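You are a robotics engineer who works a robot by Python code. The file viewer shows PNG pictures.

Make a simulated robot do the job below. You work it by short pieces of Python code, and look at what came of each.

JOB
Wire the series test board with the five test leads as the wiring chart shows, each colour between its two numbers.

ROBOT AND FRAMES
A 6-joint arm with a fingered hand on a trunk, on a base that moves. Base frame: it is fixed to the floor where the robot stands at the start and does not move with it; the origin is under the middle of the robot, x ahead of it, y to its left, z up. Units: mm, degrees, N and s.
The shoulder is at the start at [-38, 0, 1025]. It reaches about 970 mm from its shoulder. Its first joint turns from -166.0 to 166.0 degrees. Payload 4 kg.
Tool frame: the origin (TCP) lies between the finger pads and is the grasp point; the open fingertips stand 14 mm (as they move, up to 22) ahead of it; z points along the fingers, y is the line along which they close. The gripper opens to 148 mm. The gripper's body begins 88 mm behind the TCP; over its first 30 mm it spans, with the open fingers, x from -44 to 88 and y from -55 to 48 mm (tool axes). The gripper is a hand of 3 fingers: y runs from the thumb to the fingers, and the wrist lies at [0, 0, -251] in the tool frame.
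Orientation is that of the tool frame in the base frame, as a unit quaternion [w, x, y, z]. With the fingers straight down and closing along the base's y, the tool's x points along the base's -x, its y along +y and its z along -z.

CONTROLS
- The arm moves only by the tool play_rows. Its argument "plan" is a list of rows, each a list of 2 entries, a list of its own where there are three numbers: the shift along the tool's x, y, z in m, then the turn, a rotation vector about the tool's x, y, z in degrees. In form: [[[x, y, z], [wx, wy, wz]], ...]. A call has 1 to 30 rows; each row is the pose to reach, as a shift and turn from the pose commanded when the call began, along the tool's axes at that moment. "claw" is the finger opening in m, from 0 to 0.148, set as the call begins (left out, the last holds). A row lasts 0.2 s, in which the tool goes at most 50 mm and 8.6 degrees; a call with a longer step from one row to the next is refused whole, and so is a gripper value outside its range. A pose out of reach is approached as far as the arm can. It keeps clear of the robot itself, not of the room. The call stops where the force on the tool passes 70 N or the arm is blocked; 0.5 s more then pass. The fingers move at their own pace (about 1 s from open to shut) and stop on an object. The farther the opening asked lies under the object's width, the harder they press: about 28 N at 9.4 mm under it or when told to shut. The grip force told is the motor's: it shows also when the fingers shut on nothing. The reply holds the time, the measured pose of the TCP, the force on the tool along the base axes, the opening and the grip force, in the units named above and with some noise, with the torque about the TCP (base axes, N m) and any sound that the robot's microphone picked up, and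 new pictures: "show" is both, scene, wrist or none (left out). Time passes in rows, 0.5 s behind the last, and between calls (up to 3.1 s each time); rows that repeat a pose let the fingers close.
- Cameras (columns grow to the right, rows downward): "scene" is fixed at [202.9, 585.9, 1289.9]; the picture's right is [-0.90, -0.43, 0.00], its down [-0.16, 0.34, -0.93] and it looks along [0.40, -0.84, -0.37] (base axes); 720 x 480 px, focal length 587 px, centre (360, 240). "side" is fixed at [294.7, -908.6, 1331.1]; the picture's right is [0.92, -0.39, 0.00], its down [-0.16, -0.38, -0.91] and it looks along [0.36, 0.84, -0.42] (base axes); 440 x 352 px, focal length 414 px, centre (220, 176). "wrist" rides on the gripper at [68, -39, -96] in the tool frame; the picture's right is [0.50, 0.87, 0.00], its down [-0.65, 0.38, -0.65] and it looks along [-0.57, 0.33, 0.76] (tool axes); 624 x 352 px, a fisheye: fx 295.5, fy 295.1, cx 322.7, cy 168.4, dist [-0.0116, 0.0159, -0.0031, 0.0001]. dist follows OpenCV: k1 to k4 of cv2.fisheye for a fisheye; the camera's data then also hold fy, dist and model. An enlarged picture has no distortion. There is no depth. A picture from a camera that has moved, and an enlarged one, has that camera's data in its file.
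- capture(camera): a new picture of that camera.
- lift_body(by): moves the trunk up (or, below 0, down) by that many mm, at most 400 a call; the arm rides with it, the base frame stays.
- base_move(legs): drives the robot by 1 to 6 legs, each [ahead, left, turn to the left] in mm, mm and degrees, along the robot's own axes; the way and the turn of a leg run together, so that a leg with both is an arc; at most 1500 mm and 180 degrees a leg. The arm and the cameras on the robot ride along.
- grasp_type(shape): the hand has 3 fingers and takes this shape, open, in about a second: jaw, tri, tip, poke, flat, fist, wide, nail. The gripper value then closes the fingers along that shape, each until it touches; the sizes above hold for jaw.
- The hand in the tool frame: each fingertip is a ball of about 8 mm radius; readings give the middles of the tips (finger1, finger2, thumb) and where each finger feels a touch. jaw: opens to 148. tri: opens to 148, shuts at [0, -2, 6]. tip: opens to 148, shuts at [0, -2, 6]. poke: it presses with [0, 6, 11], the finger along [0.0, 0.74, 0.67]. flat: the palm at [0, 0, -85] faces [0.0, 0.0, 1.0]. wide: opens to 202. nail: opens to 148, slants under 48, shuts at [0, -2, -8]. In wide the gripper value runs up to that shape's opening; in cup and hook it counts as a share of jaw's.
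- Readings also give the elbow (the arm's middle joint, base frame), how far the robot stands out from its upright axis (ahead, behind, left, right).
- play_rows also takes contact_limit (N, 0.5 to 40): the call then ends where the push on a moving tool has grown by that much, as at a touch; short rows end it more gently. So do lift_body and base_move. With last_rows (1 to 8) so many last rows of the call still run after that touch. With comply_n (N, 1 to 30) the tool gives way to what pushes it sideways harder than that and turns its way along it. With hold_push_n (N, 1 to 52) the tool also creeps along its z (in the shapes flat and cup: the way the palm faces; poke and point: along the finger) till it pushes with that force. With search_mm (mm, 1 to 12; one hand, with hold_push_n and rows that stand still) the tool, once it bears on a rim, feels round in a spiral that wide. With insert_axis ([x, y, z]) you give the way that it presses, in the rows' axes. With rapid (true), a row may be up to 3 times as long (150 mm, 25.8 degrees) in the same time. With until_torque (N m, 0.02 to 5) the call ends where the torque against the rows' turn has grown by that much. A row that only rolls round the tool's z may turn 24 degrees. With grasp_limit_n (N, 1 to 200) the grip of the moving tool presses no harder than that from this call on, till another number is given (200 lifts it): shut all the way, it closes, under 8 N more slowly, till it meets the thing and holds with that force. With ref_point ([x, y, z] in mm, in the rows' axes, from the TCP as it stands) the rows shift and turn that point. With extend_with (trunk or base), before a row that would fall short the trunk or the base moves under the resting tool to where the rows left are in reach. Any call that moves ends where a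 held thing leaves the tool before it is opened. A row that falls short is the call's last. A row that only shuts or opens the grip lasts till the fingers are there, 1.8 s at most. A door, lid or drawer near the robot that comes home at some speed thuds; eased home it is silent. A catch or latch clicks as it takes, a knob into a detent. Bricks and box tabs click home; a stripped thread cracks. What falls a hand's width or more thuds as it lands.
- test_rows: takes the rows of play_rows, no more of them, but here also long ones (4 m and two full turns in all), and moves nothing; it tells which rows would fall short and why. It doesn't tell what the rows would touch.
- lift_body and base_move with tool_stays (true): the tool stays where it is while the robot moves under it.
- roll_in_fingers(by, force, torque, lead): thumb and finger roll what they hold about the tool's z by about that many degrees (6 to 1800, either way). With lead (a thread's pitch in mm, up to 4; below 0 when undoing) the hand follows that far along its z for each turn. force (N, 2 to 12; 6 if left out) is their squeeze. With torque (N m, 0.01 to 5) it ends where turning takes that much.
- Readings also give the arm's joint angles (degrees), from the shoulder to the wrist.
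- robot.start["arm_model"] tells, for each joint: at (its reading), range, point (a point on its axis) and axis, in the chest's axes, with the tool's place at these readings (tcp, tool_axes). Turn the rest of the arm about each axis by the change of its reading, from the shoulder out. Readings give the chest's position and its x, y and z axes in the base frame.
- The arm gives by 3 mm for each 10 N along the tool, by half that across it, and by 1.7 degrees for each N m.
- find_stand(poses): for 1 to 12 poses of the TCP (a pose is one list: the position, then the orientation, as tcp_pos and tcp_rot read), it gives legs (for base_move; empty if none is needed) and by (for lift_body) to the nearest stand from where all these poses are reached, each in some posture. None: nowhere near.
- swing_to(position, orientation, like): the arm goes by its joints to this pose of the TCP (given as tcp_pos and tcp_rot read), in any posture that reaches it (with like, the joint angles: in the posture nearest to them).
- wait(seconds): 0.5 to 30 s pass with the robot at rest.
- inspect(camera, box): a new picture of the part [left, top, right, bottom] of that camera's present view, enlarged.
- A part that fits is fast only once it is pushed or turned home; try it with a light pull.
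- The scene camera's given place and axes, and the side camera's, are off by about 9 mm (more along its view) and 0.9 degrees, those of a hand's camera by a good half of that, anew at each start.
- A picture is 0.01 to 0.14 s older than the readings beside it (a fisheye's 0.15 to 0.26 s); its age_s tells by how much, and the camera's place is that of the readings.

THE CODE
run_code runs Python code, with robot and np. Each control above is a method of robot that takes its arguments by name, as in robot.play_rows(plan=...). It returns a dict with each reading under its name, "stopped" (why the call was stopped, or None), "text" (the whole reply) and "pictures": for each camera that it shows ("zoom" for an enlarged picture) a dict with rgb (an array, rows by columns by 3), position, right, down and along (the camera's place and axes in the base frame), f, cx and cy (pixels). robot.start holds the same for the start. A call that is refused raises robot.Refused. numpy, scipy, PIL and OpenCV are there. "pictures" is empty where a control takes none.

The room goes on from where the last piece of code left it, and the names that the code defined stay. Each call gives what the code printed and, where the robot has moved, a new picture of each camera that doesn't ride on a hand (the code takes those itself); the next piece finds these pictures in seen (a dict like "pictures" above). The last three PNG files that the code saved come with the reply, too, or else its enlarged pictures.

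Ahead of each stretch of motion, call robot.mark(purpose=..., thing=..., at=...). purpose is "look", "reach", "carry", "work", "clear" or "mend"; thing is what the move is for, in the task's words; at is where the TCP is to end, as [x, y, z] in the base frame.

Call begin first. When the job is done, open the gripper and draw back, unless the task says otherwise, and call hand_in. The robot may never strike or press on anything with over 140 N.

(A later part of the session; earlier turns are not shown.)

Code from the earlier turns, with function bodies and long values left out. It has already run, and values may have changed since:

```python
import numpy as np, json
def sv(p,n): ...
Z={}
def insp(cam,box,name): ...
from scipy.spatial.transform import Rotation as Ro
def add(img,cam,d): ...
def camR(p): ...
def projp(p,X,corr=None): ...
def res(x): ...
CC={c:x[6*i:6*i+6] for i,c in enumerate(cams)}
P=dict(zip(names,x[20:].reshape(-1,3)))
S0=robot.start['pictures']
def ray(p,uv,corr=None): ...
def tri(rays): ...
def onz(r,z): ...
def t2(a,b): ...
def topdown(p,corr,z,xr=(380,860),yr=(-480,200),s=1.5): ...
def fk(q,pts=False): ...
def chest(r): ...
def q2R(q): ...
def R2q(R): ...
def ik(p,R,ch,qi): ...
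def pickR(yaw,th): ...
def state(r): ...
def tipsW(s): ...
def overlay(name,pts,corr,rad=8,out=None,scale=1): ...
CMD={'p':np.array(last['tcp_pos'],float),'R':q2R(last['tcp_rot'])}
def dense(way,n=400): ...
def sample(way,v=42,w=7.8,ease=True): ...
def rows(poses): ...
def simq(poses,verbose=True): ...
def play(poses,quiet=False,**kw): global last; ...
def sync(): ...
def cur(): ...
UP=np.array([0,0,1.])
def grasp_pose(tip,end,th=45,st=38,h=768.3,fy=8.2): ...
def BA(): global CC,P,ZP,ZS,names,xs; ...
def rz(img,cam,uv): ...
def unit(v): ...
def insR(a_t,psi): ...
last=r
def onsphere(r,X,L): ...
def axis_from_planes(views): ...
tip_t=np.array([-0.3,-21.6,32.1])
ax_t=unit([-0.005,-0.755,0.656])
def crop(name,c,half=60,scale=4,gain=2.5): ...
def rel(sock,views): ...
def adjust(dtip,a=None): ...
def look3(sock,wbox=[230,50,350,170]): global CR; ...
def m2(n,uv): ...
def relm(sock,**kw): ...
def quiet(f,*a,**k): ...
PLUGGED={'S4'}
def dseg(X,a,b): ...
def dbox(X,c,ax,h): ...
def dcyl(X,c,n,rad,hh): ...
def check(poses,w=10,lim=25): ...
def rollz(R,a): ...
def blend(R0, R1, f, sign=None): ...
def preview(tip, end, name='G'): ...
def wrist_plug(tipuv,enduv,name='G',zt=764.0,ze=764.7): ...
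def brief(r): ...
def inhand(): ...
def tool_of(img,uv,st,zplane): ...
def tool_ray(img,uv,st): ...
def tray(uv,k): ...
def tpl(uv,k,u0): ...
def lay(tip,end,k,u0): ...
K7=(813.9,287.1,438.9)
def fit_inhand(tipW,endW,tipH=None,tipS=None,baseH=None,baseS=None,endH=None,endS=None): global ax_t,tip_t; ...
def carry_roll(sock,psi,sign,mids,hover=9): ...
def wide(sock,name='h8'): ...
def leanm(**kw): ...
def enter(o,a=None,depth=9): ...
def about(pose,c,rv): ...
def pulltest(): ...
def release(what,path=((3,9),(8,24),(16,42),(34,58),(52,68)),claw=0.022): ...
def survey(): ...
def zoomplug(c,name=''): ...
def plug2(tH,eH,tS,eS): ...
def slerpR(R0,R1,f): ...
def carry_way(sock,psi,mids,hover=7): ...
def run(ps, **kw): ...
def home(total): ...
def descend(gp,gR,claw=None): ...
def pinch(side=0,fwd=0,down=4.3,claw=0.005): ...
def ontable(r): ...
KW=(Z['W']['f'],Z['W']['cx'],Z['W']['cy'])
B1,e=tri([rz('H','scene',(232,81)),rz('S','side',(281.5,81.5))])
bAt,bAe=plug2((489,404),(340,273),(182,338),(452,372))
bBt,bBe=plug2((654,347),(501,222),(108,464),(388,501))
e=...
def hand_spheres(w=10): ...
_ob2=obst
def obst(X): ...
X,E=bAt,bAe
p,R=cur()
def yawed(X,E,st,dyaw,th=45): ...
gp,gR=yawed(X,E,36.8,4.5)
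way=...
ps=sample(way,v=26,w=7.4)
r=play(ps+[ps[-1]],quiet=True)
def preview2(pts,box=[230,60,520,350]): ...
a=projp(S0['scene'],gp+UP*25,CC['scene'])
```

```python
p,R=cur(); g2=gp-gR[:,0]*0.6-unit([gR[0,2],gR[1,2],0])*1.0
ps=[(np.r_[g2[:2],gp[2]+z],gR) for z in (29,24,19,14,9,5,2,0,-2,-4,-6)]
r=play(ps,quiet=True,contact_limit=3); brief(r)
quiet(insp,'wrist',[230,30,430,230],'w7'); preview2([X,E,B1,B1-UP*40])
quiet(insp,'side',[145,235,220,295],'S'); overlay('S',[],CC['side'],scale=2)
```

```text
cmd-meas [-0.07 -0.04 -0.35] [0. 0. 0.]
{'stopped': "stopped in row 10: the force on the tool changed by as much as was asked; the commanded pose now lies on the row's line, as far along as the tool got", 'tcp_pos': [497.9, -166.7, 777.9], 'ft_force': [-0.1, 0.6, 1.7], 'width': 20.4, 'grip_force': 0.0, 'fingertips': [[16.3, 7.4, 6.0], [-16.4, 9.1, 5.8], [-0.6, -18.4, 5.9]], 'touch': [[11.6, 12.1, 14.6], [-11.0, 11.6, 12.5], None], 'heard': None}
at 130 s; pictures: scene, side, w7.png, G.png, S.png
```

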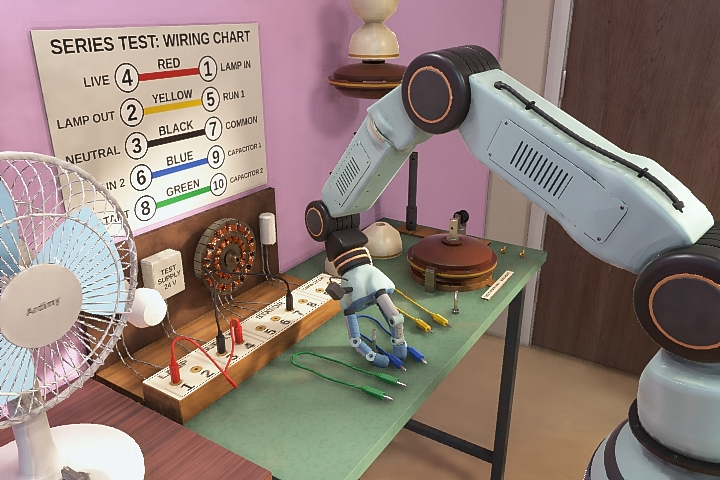

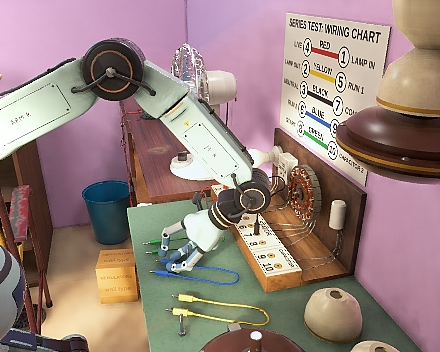

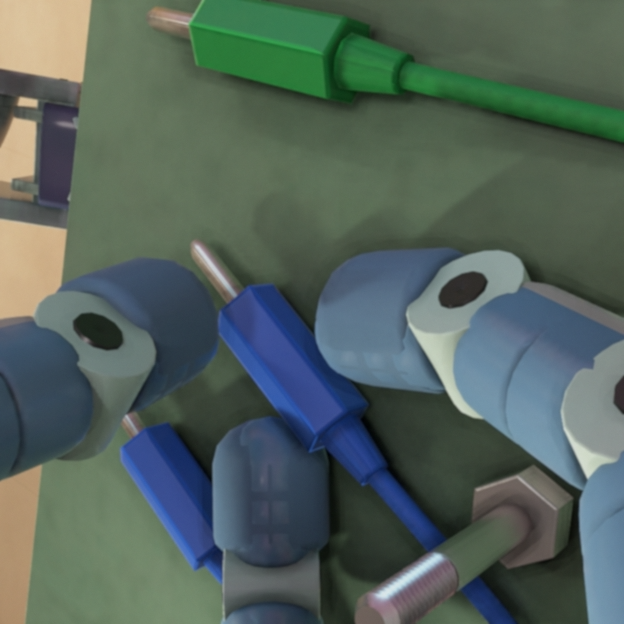

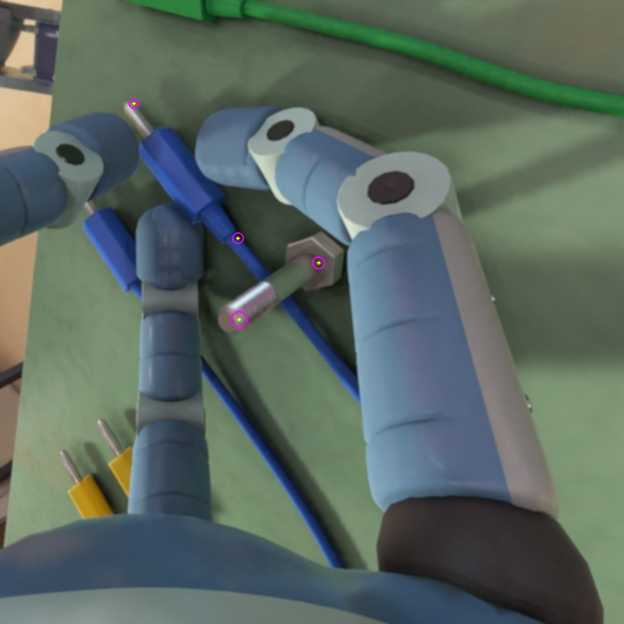

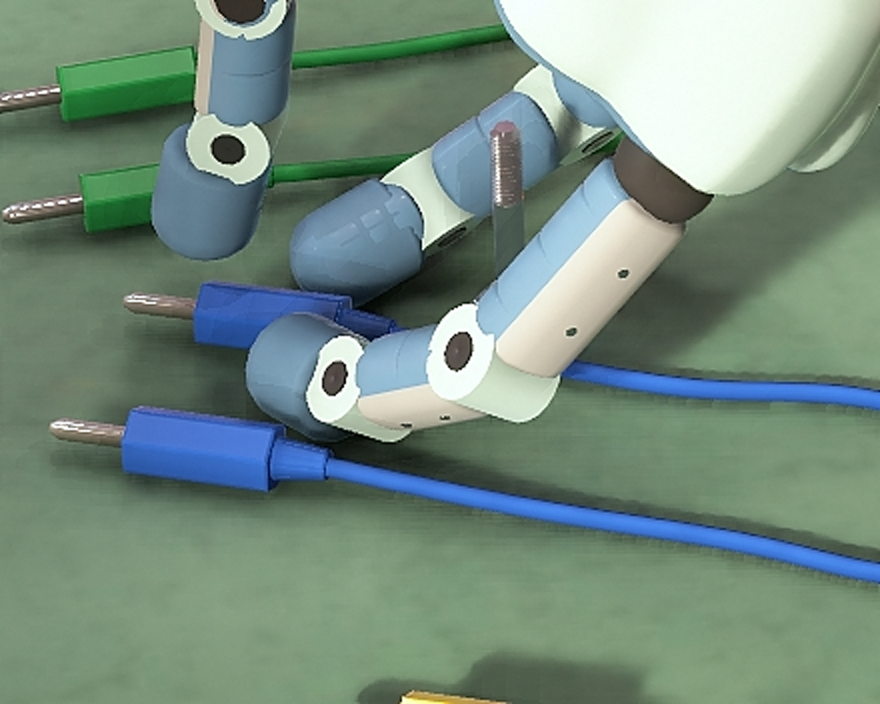

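```python
stn,lat,yw=lay((195,244),(376,477),K7,-13.5)
robot.mark(purpose='carry',thing='blue test lead to socket 9',at=[float(v) for v in P['S9']+[-7,-3,46]])
r=pinch(side=float(np.clip(lat*0.5,-1,1))); inhand()
preview2([B1,B1-UP*40])
```

```text
len 54.8  station 37.7  lateral -2.03  yaw 3.8
cmd-meas [ 1.63 -0.21 -2.86] [-0.07 -0.09  0.11]
[495.7, -167.4, 778.1] [0.5, 1.9, 4.5]
cmd-meas [ 1.13 -0.11 -1.76] [ 0.2  -0.05  0.09]
{'stopped': None, 'tcp_pos': [496.2, -167.5, 780.3], 'ft_force': [-0.2, 0.1, -0.7], 'width': 10.4, 'grip_force': 16.8, 'fingertips': [[9.4, 2.5, 4.3], [-9.0, 2.1, 3.8], [-0.3, -5.7, 2.1]], 'touch': [[5.6, 3.1, 8.4], [-4.8, 3.2, 8.4], None], 'heard': None}
cmd-meas [-0.37  0.19 -1.06] [0.13 0.07 0.03]
{'stopped': None, 'tcp_pos': [497.7, -167.8, 804.6], 'ft_force': [0.3, -0.4, -0.5], 'width': 11.1, 'grip_force': 22.1, 'fingertips': [[9.4, 2.5, 4.3], [-9.0, 2.1, 3.8], [0.0, -4.8, 0.9]], 'touch': [[4.9, 3.0, 8.3], [-5.0, 3.1, 8.1], None], 'heard': None}
at 133 s; pictures: scene, side, H.png, S.png, G.png
```

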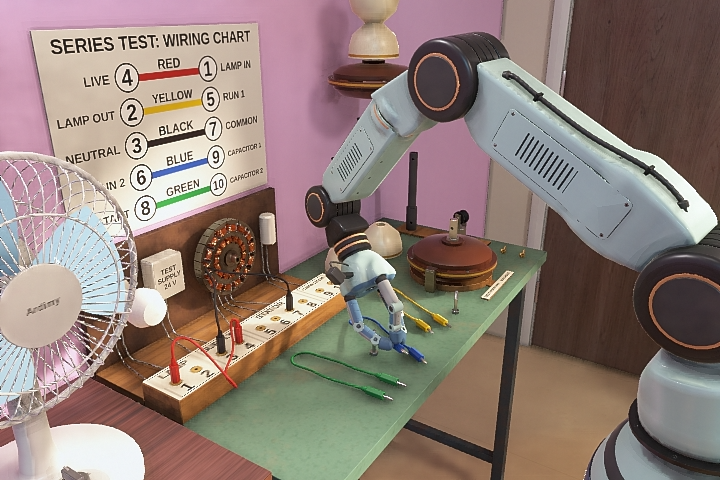

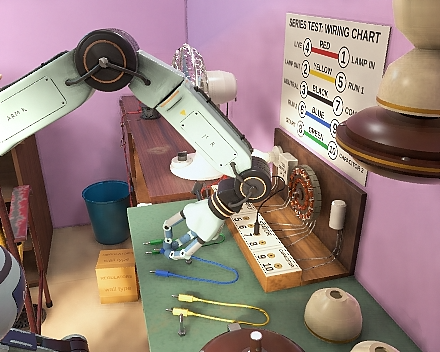

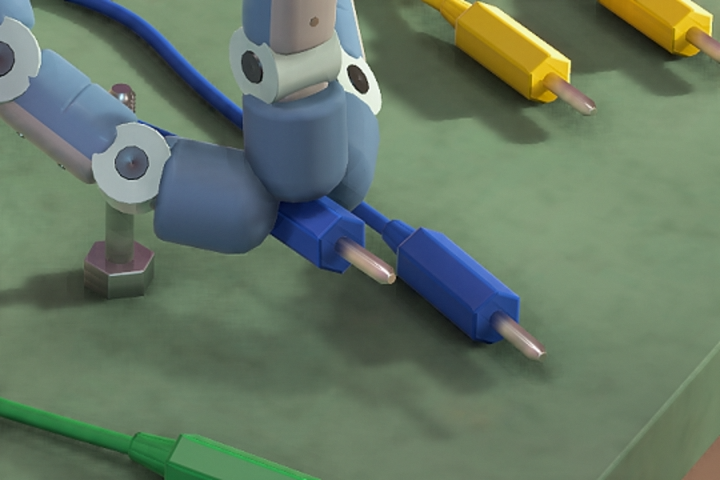

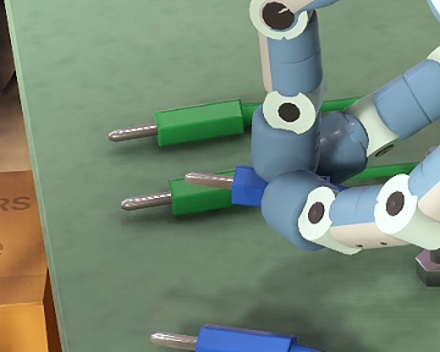

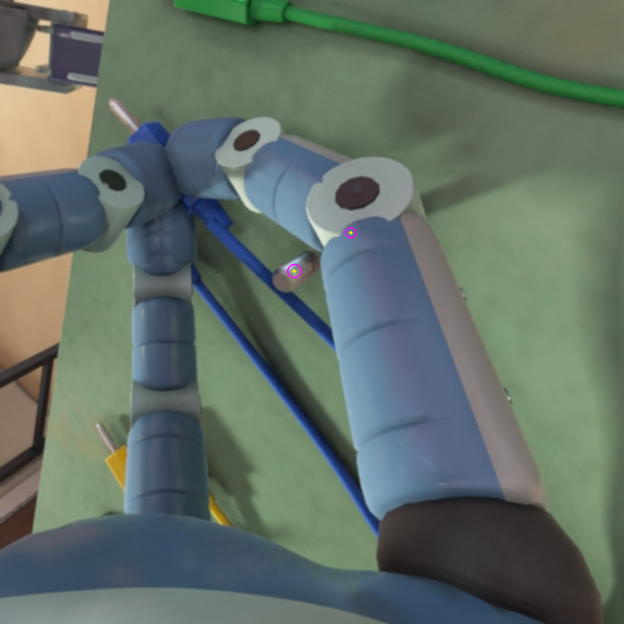

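```python
Z['W']=Z['G']
fit_inhand((112,103),(226,223),tipH=(392,278),baseH=(341,246),tipS=(185,179),baseS=(232,183))
p,R=cur(); R1=insR(ax_t,25); p1=P['S9']+UP*6.5-R1@tip_t
apex=(np.array([640,-352,905.]),slerpR(R,R1,.92))
way=[(p,R),(p+[0,0,22],R),(p+[0,-3,42],slerpR(R,R1,.03)),(np.array([525,-222,882.]),slerpR(R,R1,.3)),(np.array([590,-305,902.]),slerpR(R,R1,.68)),apex]
ps=sample(way,v=24,w=6); check(ps,4,45)
print([(q-p).round() for q,_ in ps[:6]])
r=run(ps)
quiet(insp,'scene',[300,260,480,380],'h11'); quiet(insp,'side',[135,215,275,327],'s11'); overlay('s11',[],CC['side'],scale=2)
```

```text
tip [ -0.56 -22.1   34.55] axis [-0.01 -0.73  0.68] phi 46.9 station 39.1 dw [ 0.87  1.23 -0.66] rms 0.84
n 19 qmin [  20.   21.   85.    9.   48. -106.    0.] qmax [44. 42. 99. 64. 88.  5.  0.] step [ 2.  4.  3.  7.  4. 10.  0.] 
 qend [  44.2   28.8   96.1   63.9   50.9 -106.2    0. ]
{'bolt1': (11.3, 'finger', 0)}
[array([ 0.,  0., 13.]), array([ 0., -1., 36.]), array([ 1., -9., 52.]), array([  5., -18.,  62.]), array([ 12., -29.,  68.]), array([ 19., -41.,  74.])]
cmd-meas [ 1.1  0.8 -1.8] [ 0.09 -0.23  0.2 ]
{'stopped': None, 'tcp_pos': [638.9, -352.8, 906.8], 'ft_force': [-0.5, -0.7, 0.4], 'width': 11.1, 'grip_force': 22.0, 'fingertips': [[9.4, 2.5, 4.3], [-9.0, 2.1, 3.8], [0.0, -4.8, 0.9]], 'touch': [[5.4, 2.3, 8.4], [-6.3, 2.1, 6.6], None], 'heard': None}
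at 138 s; pictures: scene, side, h11.png, s11.png
```

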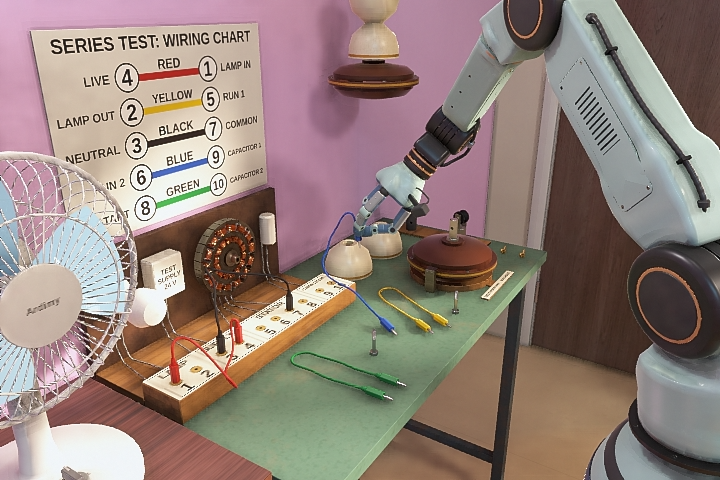

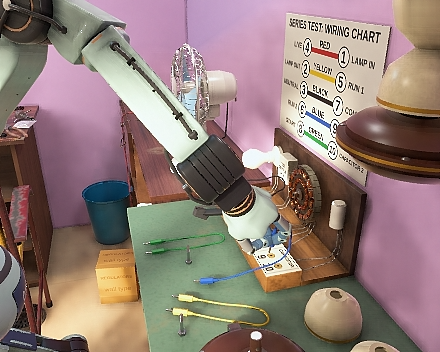

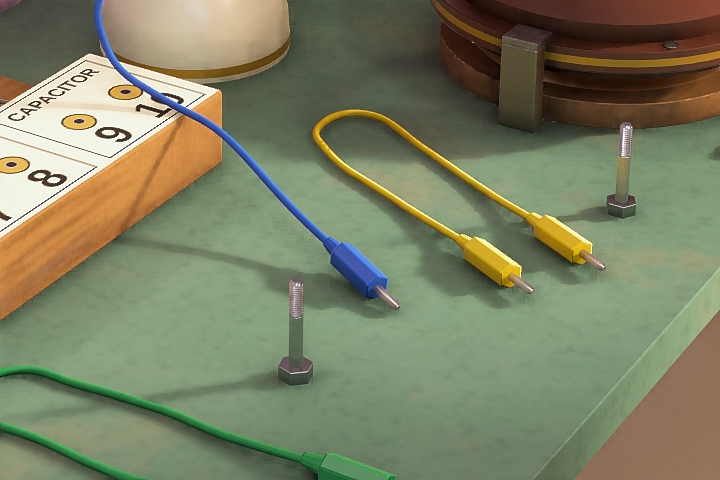

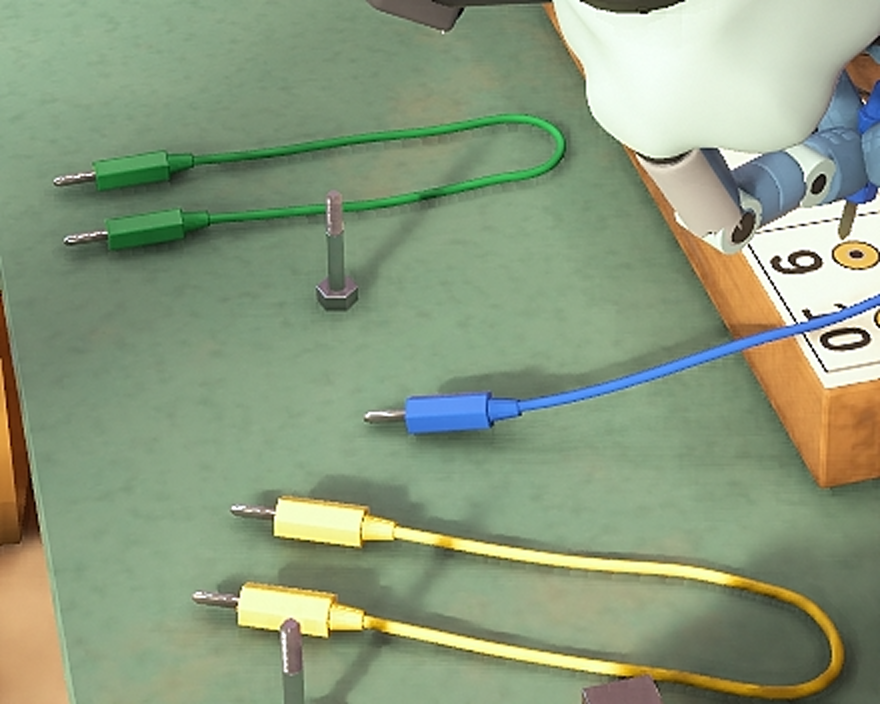

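```python
quiet(insp,'scene',[280,195,430,295],'H'); quiet(insp,'side',[225,205,325,285],'S'); overlay('S',[],CC['side'],scale=2)
r=robot.capture(camera='wrist'); sv(r['pictures']['wrist'],'w.png')
```

```text
at 139 s; pictures: H.png, S.png, w.png
```

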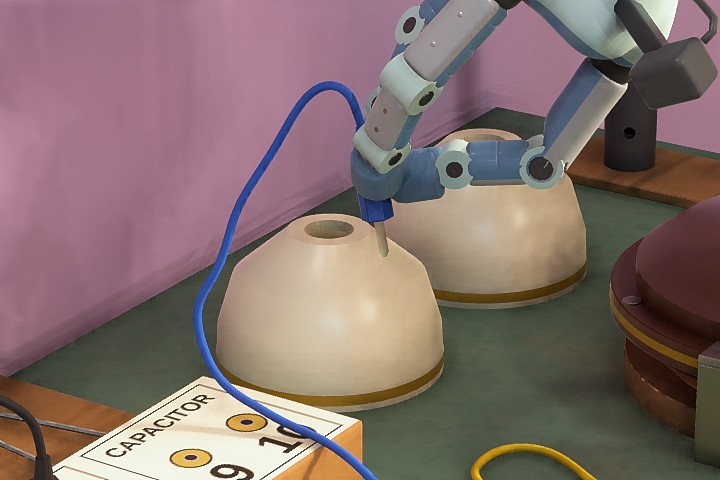

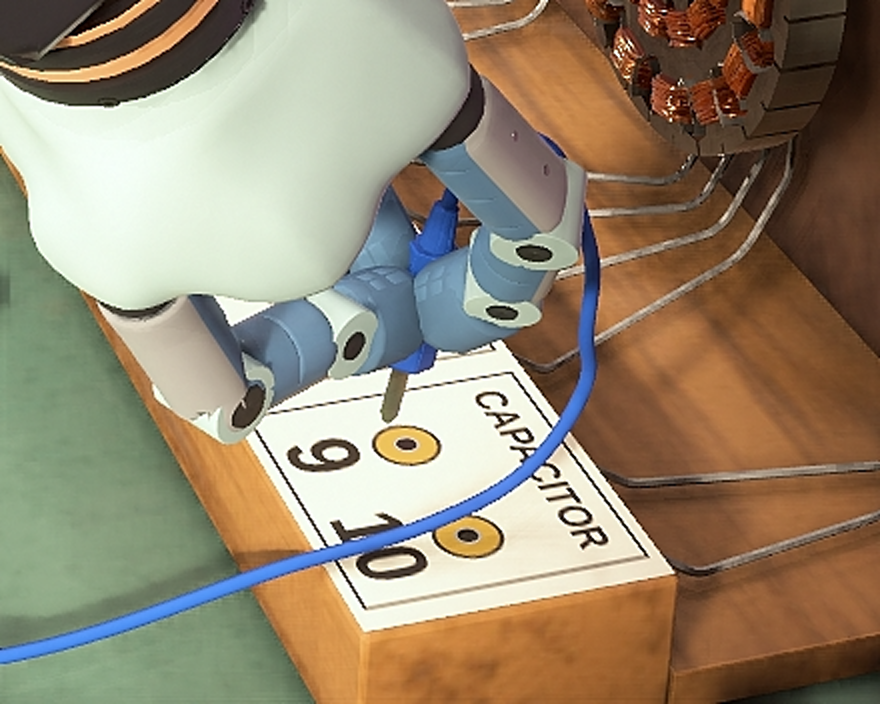

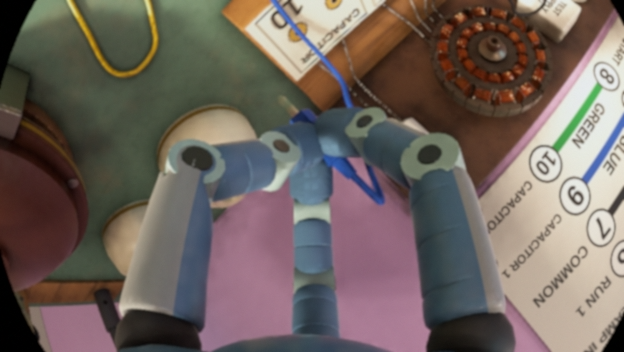

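```python
p,R=cur(); R1=insR(ax_t,36); p1=P['S9']+UP*6.5-R1@tip_t
way=[(p,R),(np.array([655,-305,902.]),slerpR(R,R1,.7)),(p1+[-8,-2,32],R1),(p1,R1)]
ps=sample(way,v=22,w=5); check(ps,4,45)
robot.mark(purpose='carry',thing='blue test lead to socket 9',at=[float(v) for v in p1])
r=run(ps+[ps[-1]]); wide('S9'); look3('S9')
```

```text
n 7 qmin [  38.   29.   95.   65.   52. -127.    0.] qmax [  44.   37.   98.   74.   55. -109.    0.] step [2. 2. 1. 2. 2. 5. 0.] 
 qend [  37.5   37.1   94.9   74.5   53.2 -126.7    0. ]
{'strip': (23.3, 'finger', 6)}
cmd-meas [ 1.47  0.34 -0.28] [ 0.05 -0.01 -0.08]
{'stopped': None, 'tcp_pos': [681.0, -280.3, 845.6], 'ft_force': [0.3, -0.1, -0.2], 'width': 11.1, 'grip_force': 21.8, 'fingertips': [[9.4, 2.5, 4.3], [-9.0, 2.1, 3.8], [0.0, -4.8, 0.9]], 'touch': [[4.5, 3.2, 7.6], [-4.9, 2.1, 7.1], None], 'heard': None}
at 141 s; pictures: scene, side, h8.png, m.png
```

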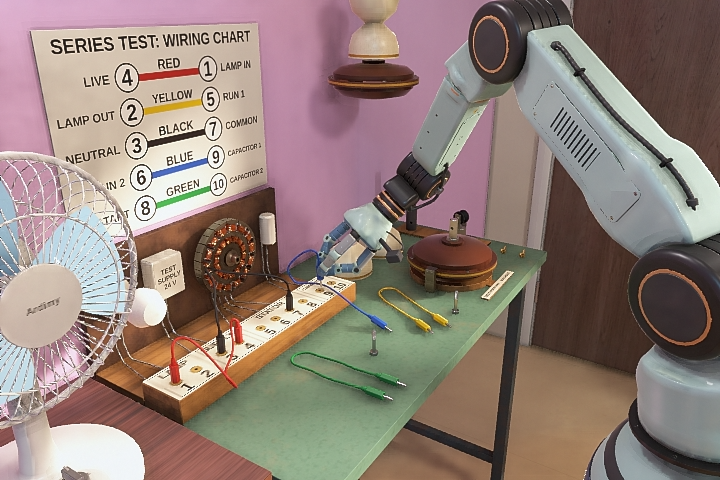

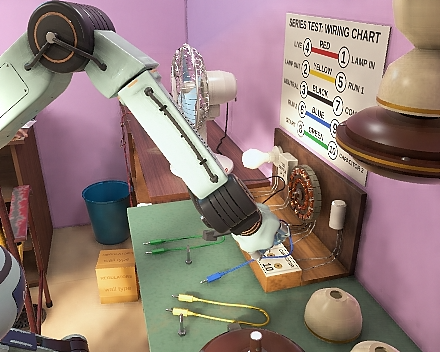

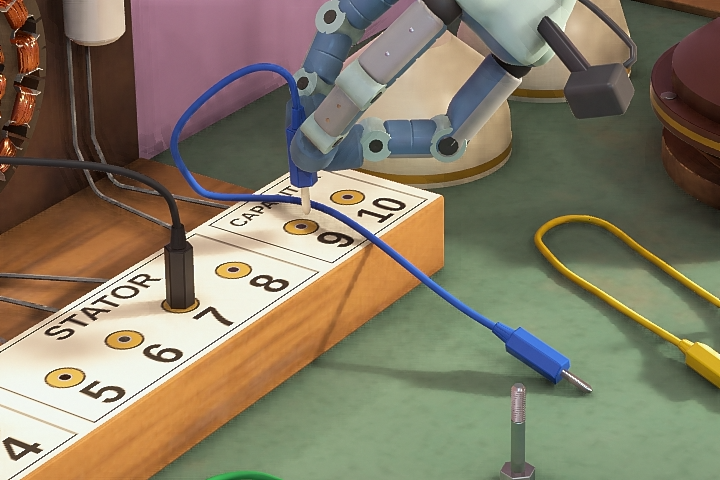

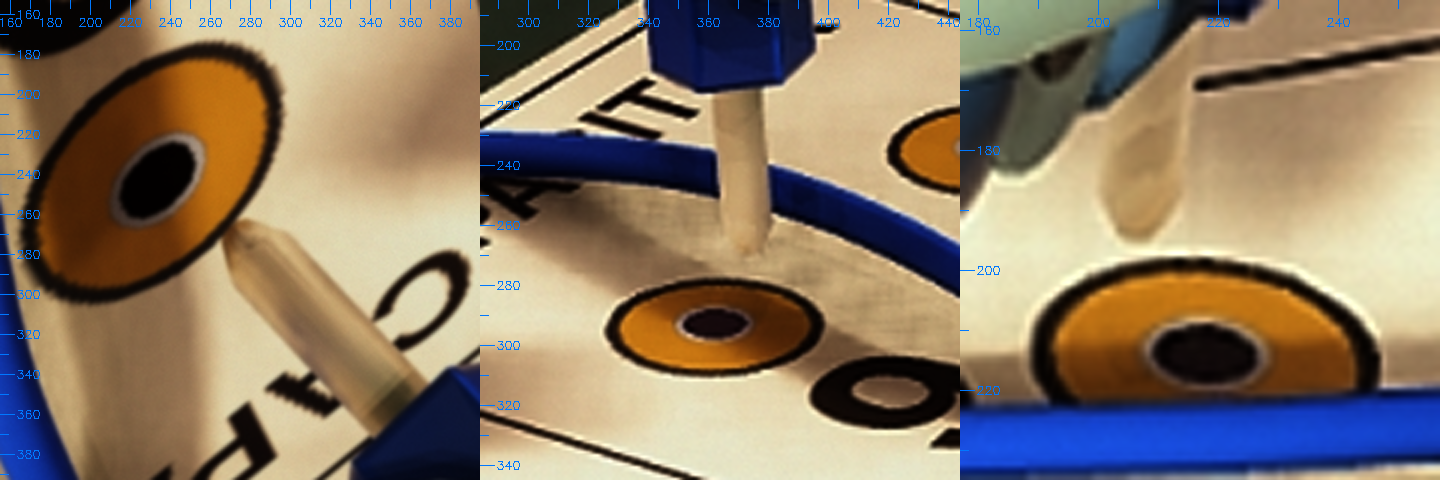

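```python
o=relm('S9',W=((232,228),(158,180)),H=((747,256),(715,324)),S=((1135,235),(1206,355)))
a=leanm(W=((232,228),(399,408)),H=((747,256),(738,92)),S=((1135,235),(1153,110)))
```

```text
offset (array([-3.68,  1.07,  7.44]), [0.3, 0.2, 0.1])
axis [-0.05  0.01 -1.  ] [1.27 1.18 0.03]
at 141 s; pictures: none, as the robot has not moved
```

```python
robot.mark(purpose='work',thing='blue test lead into socket 9',at=[float(v) for v in CMD['p']-[o[0],o[1],o[2]+16]])
tgt=adjust([-o[0],-o[1],3-o[2]],a)
r=play(sample([cur(),tgt],v=4,w=2.2,ease=False)+[tgt],quiet=True); brief(r); look3('S9')
```

```text
cmd-meas [ 1.73  0.76 -0.94] [-0.15 -0.16  0.52]
{'stopped': None, 'tcp_pos': [682.3, -281.2, 841.4], 'ft_force': [0.2, 0.0, 0.6], 'width': 11.1, 'grip_force': 22.4, 'fingertips': [[9.4, 2.5, 4.3], [-9.0, 2.1, 3.8], [0.0, -4.8, 0.9]], 'touch': [[5.6, 3.3, 7.9], [-4.7, 2.1, 7.1], None], 'heard': None}
at 141 s; pictures: scene, side, m.png
```

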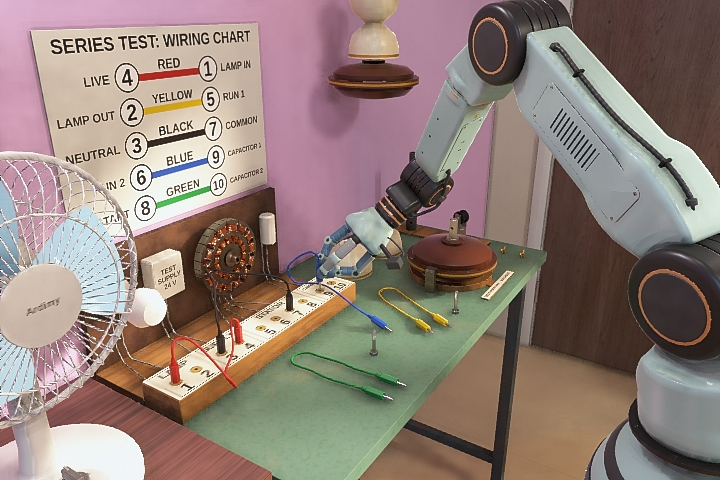

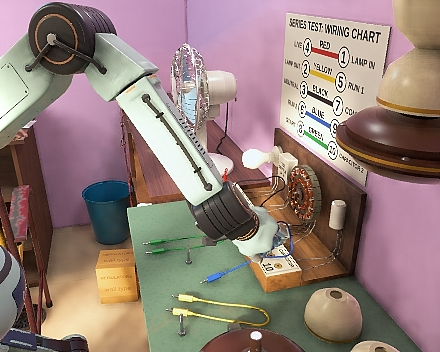

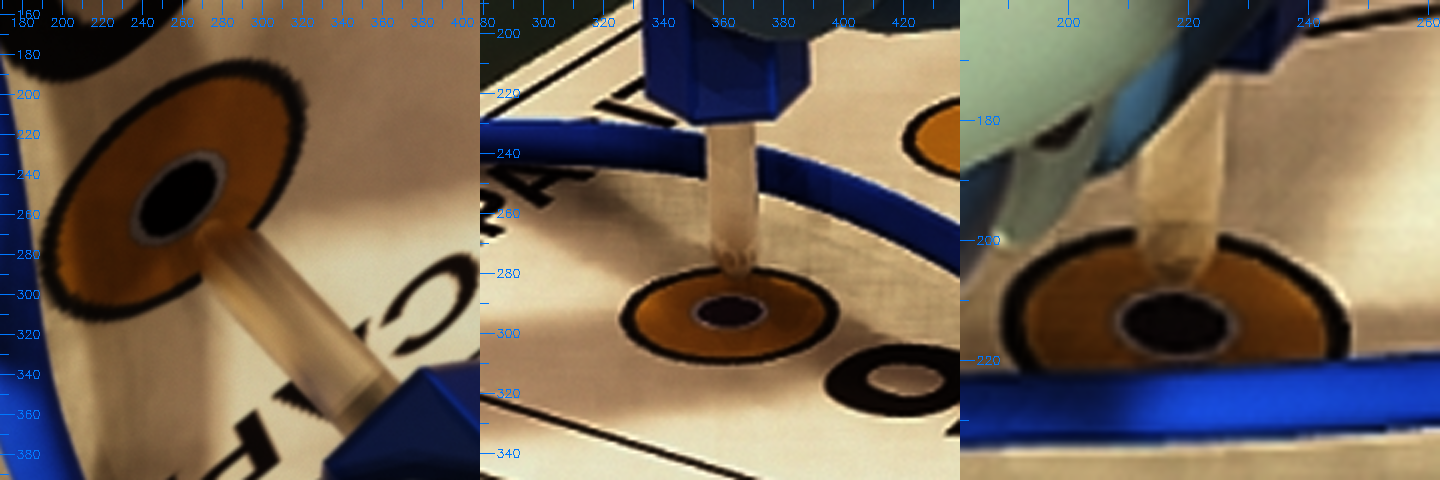

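```python
o=relm('S9',W=((205,229),(178,198)),H=((736,275),(730,312)),S=((1174,281),(1175,323)))
def insert(sock,o):
    z0=last['tcp_pos'][2]-o[2]
    r=enter(o*[0.8,0.8,1],depth=8); dep=z0-r['tcp_pos'][2]; print('depth',dep)
    if dep>6.5 and abs(r['ft_force'][2])<4.5: r=home(16-dep+11-max(r['ft_force'][2],0)/2.1)
    wide(sock); look3(sock)
insert('S9',o)
```

```text
offset (array([-0.49, -0.27,  2.93]), [0.3, 0.3, 0.1])
cmd-meas [ 2.22  0.17 -3.17] [-0.13 -0.12  0.43]
{'stopped': None, 'tcp_pos': [682.2, -280.4, 832.7], 'ft_force': [0.5, 0.5, 3.0], 'width': 11.1, 'grip_force': 22.0, 'fingertips': [[9.4, 2.5, 4.3], [-9.0, 2.1, 3.8], [0.0, -4.8, 0.9]], 'touch': [[4.9, 2.5, 7.9], [-5.2, 3.0, 8.1], None], 'heard': None}
depth 5.772942350862991
at 143 s; pictures: scene, side, h8.png, m.png
```

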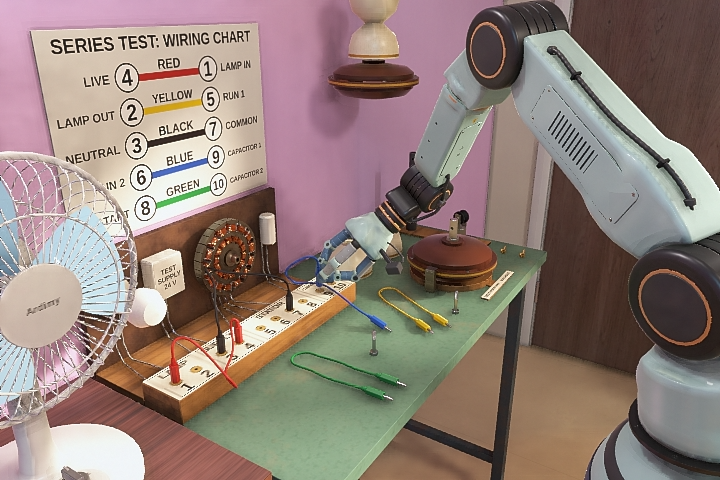

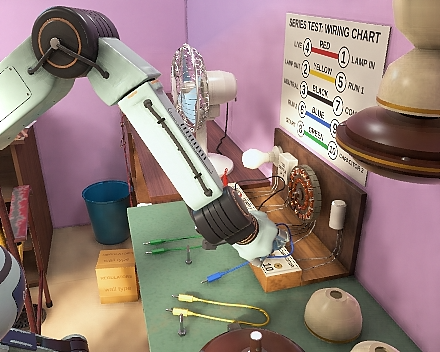

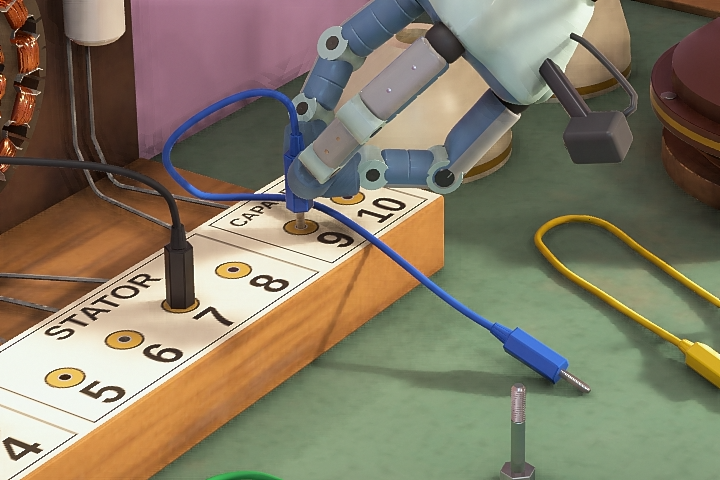

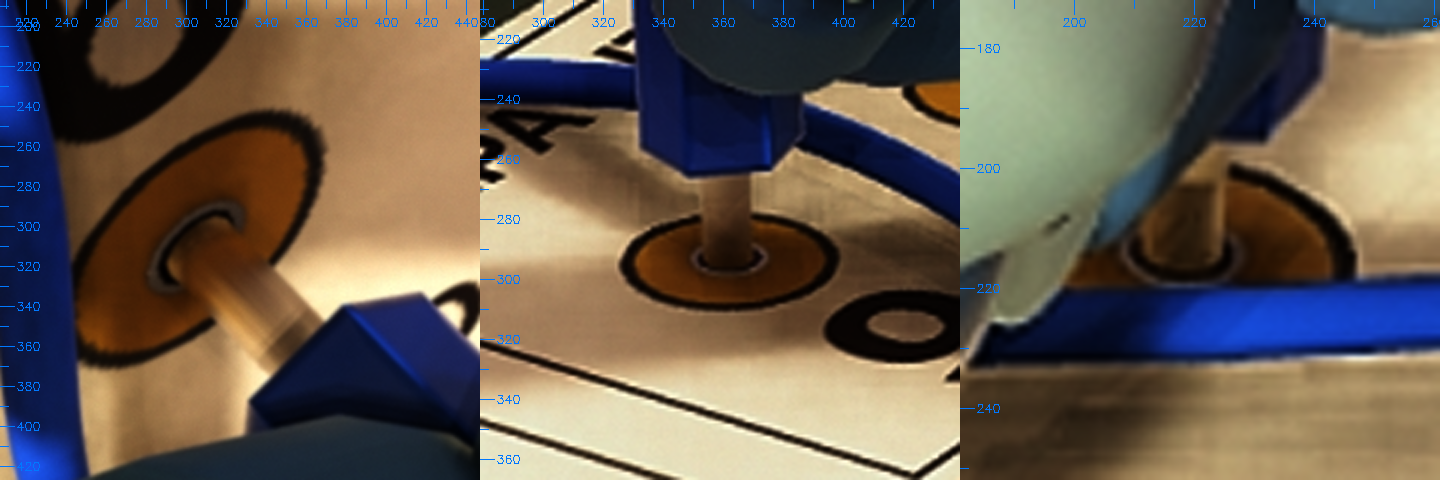

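```python
def insert(sock,o):
    z0=last['tcp_pos'][2]-o[2]
    r=enter(o*[0.8,0.8,1],depth=8); dep=z0-r['tcp_pos'][2]; print('depth',dep)
    if dep>5.2 and abs(r['ft_force'][2])<4.5 and r['stopped'] is None: r=home(18.3)
    wide(sock); look3(sock)
r=home(18.3); wide('S9'); look3('S9')
```

```text
cmd-meas [ 3.12  2.27 -8.67] [-0.28  0.37  0.44]
{'stopped': None, 'tcp_pos': [681.3, -282.5, 819.9], 'ft_force': [-2.5, 0.4, 16.0], 'width': 11.1, 'grip_force': 28.3, 'fingertips': [[8.8, 3.9, 4.6], [-9.6, 4.2, 3.8], [-0.3, -1.8, -0.1]], 'touch': [[4.7, 4.9, 7.6], [-3.9, 5.1, 7.7], None], 'heard': 'snap'}
['heard: snap']
at 145 s; pictures: scene, side, h8.png, m.png
```

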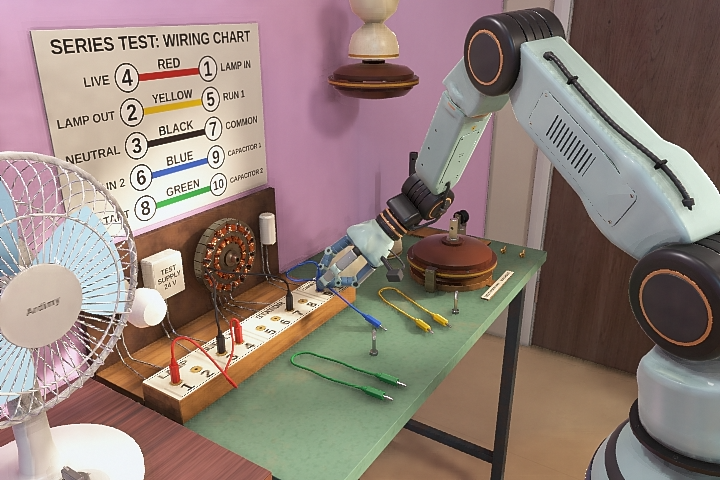

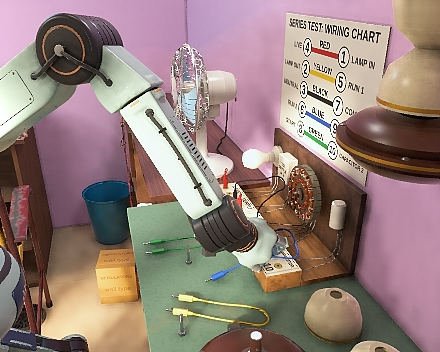

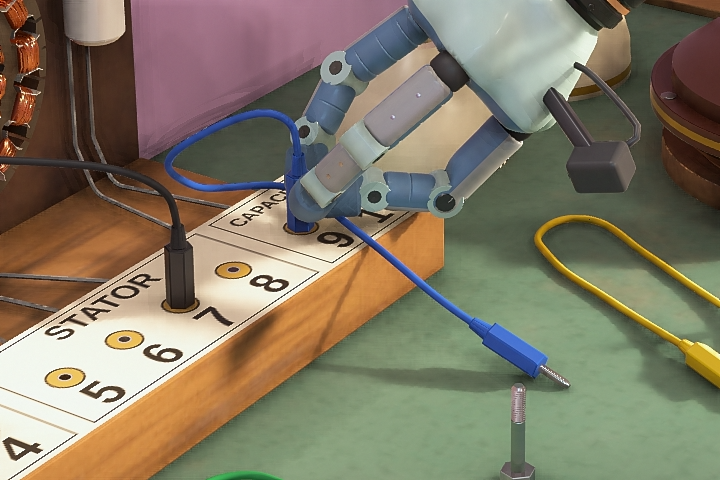

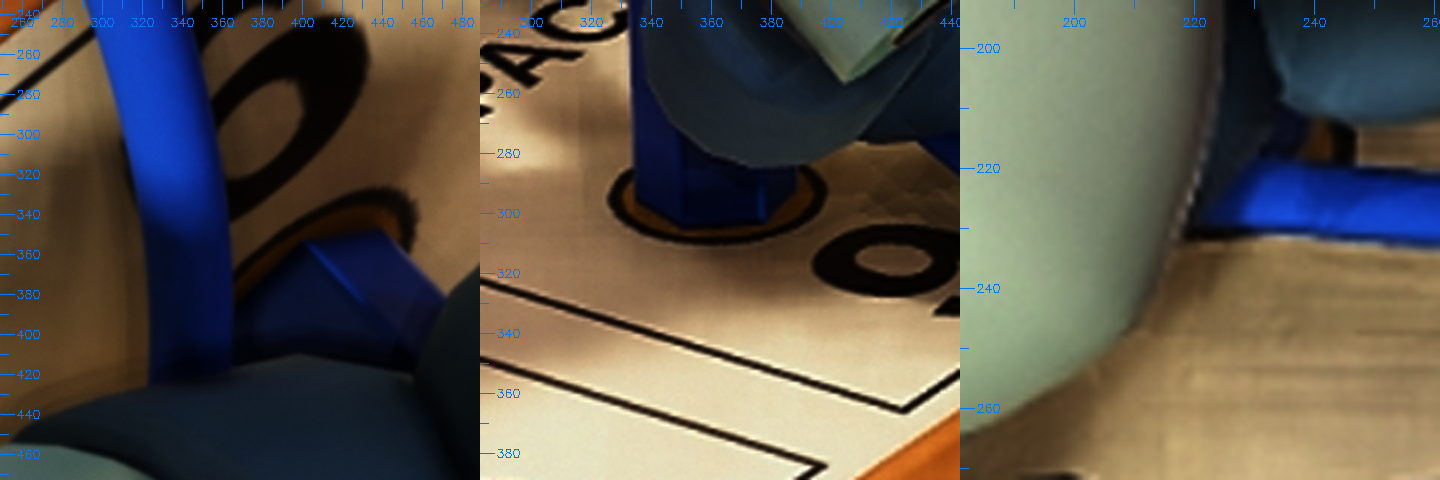

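```python
import inspect as _i
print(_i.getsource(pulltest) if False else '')
pulltest()
release('blue test lead in socket 9',path=((3,9),(10,24),(24,40),(44,54),(60,62)),claw=0.021)
PLUGGED.add('S9')
survey()
print(cur())
```

```text
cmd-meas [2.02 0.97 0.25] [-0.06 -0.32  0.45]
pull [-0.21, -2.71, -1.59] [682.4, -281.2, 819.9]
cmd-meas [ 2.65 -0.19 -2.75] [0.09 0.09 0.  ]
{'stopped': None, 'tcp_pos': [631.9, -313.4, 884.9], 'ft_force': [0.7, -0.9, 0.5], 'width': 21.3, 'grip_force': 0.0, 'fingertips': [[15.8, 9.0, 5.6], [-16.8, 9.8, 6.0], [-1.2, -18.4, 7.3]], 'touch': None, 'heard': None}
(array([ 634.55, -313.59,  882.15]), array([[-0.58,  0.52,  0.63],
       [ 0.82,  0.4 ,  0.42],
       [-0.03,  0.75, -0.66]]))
at 148 s; pictures: scene, side, h11.png, s11.png
```

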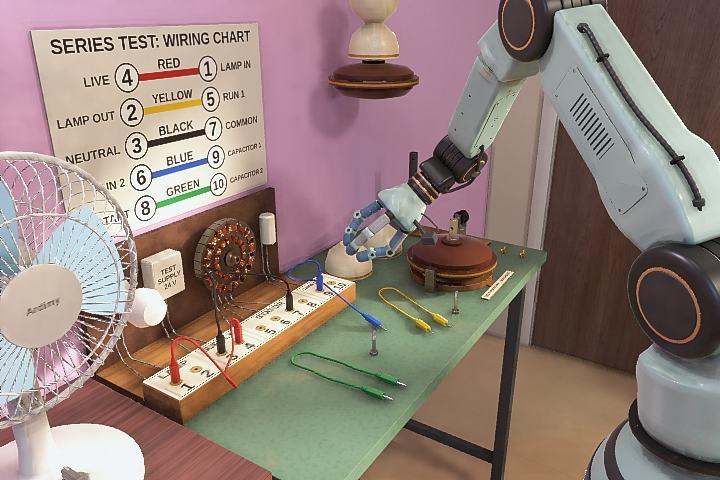

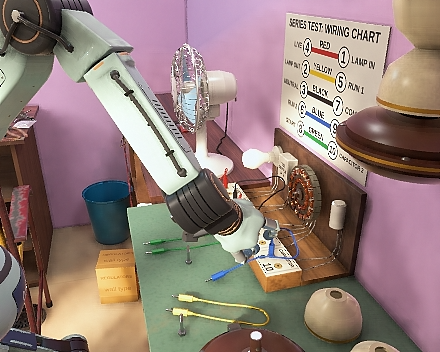

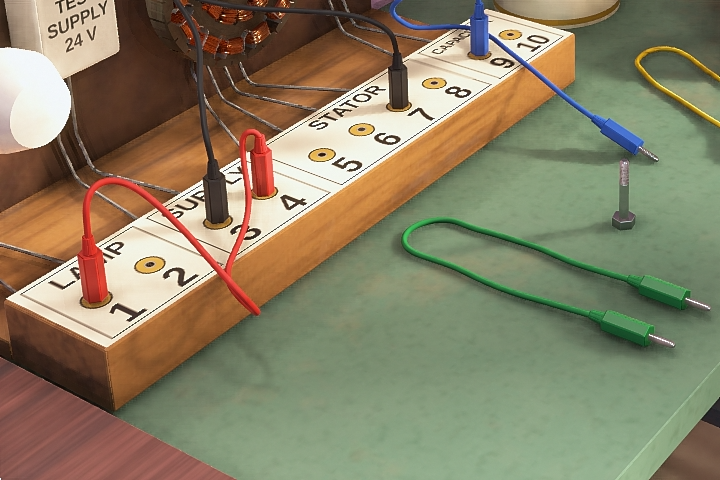

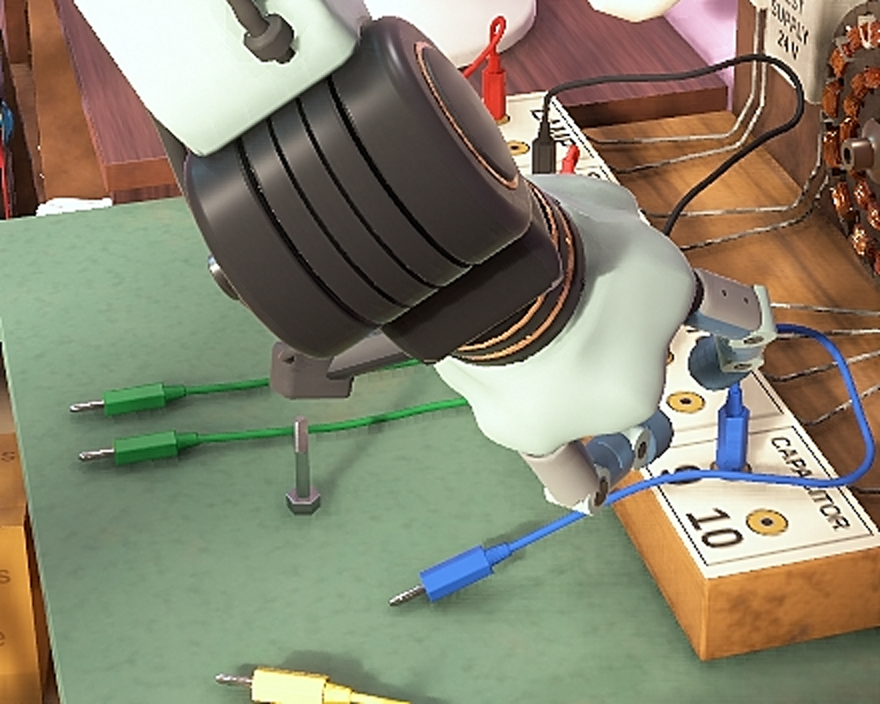

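```python
import inspect as _i
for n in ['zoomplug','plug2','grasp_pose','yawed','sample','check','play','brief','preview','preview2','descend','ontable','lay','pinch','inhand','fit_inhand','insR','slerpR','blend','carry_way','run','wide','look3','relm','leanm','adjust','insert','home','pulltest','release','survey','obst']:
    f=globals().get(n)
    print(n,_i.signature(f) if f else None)
zoomplug(np.array([560,-262,770.]))
```

```text
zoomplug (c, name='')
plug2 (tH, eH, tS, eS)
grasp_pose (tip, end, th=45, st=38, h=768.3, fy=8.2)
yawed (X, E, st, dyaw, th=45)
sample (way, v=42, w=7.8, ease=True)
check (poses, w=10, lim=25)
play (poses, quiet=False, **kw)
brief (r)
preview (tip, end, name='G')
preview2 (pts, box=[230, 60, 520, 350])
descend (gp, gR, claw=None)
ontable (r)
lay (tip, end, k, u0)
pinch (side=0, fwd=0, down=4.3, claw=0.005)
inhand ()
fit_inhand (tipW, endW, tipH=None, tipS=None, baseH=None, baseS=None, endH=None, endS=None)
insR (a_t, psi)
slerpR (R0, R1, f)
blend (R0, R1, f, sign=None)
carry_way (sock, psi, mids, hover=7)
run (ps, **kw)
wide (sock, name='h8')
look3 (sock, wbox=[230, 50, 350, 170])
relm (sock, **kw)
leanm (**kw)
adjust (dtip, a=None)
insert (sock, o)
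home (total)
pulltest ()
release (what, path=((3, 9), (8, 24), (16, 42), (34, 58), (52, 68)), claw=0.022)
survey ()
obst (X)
at 148 s; pictures: H.png, S.png
```

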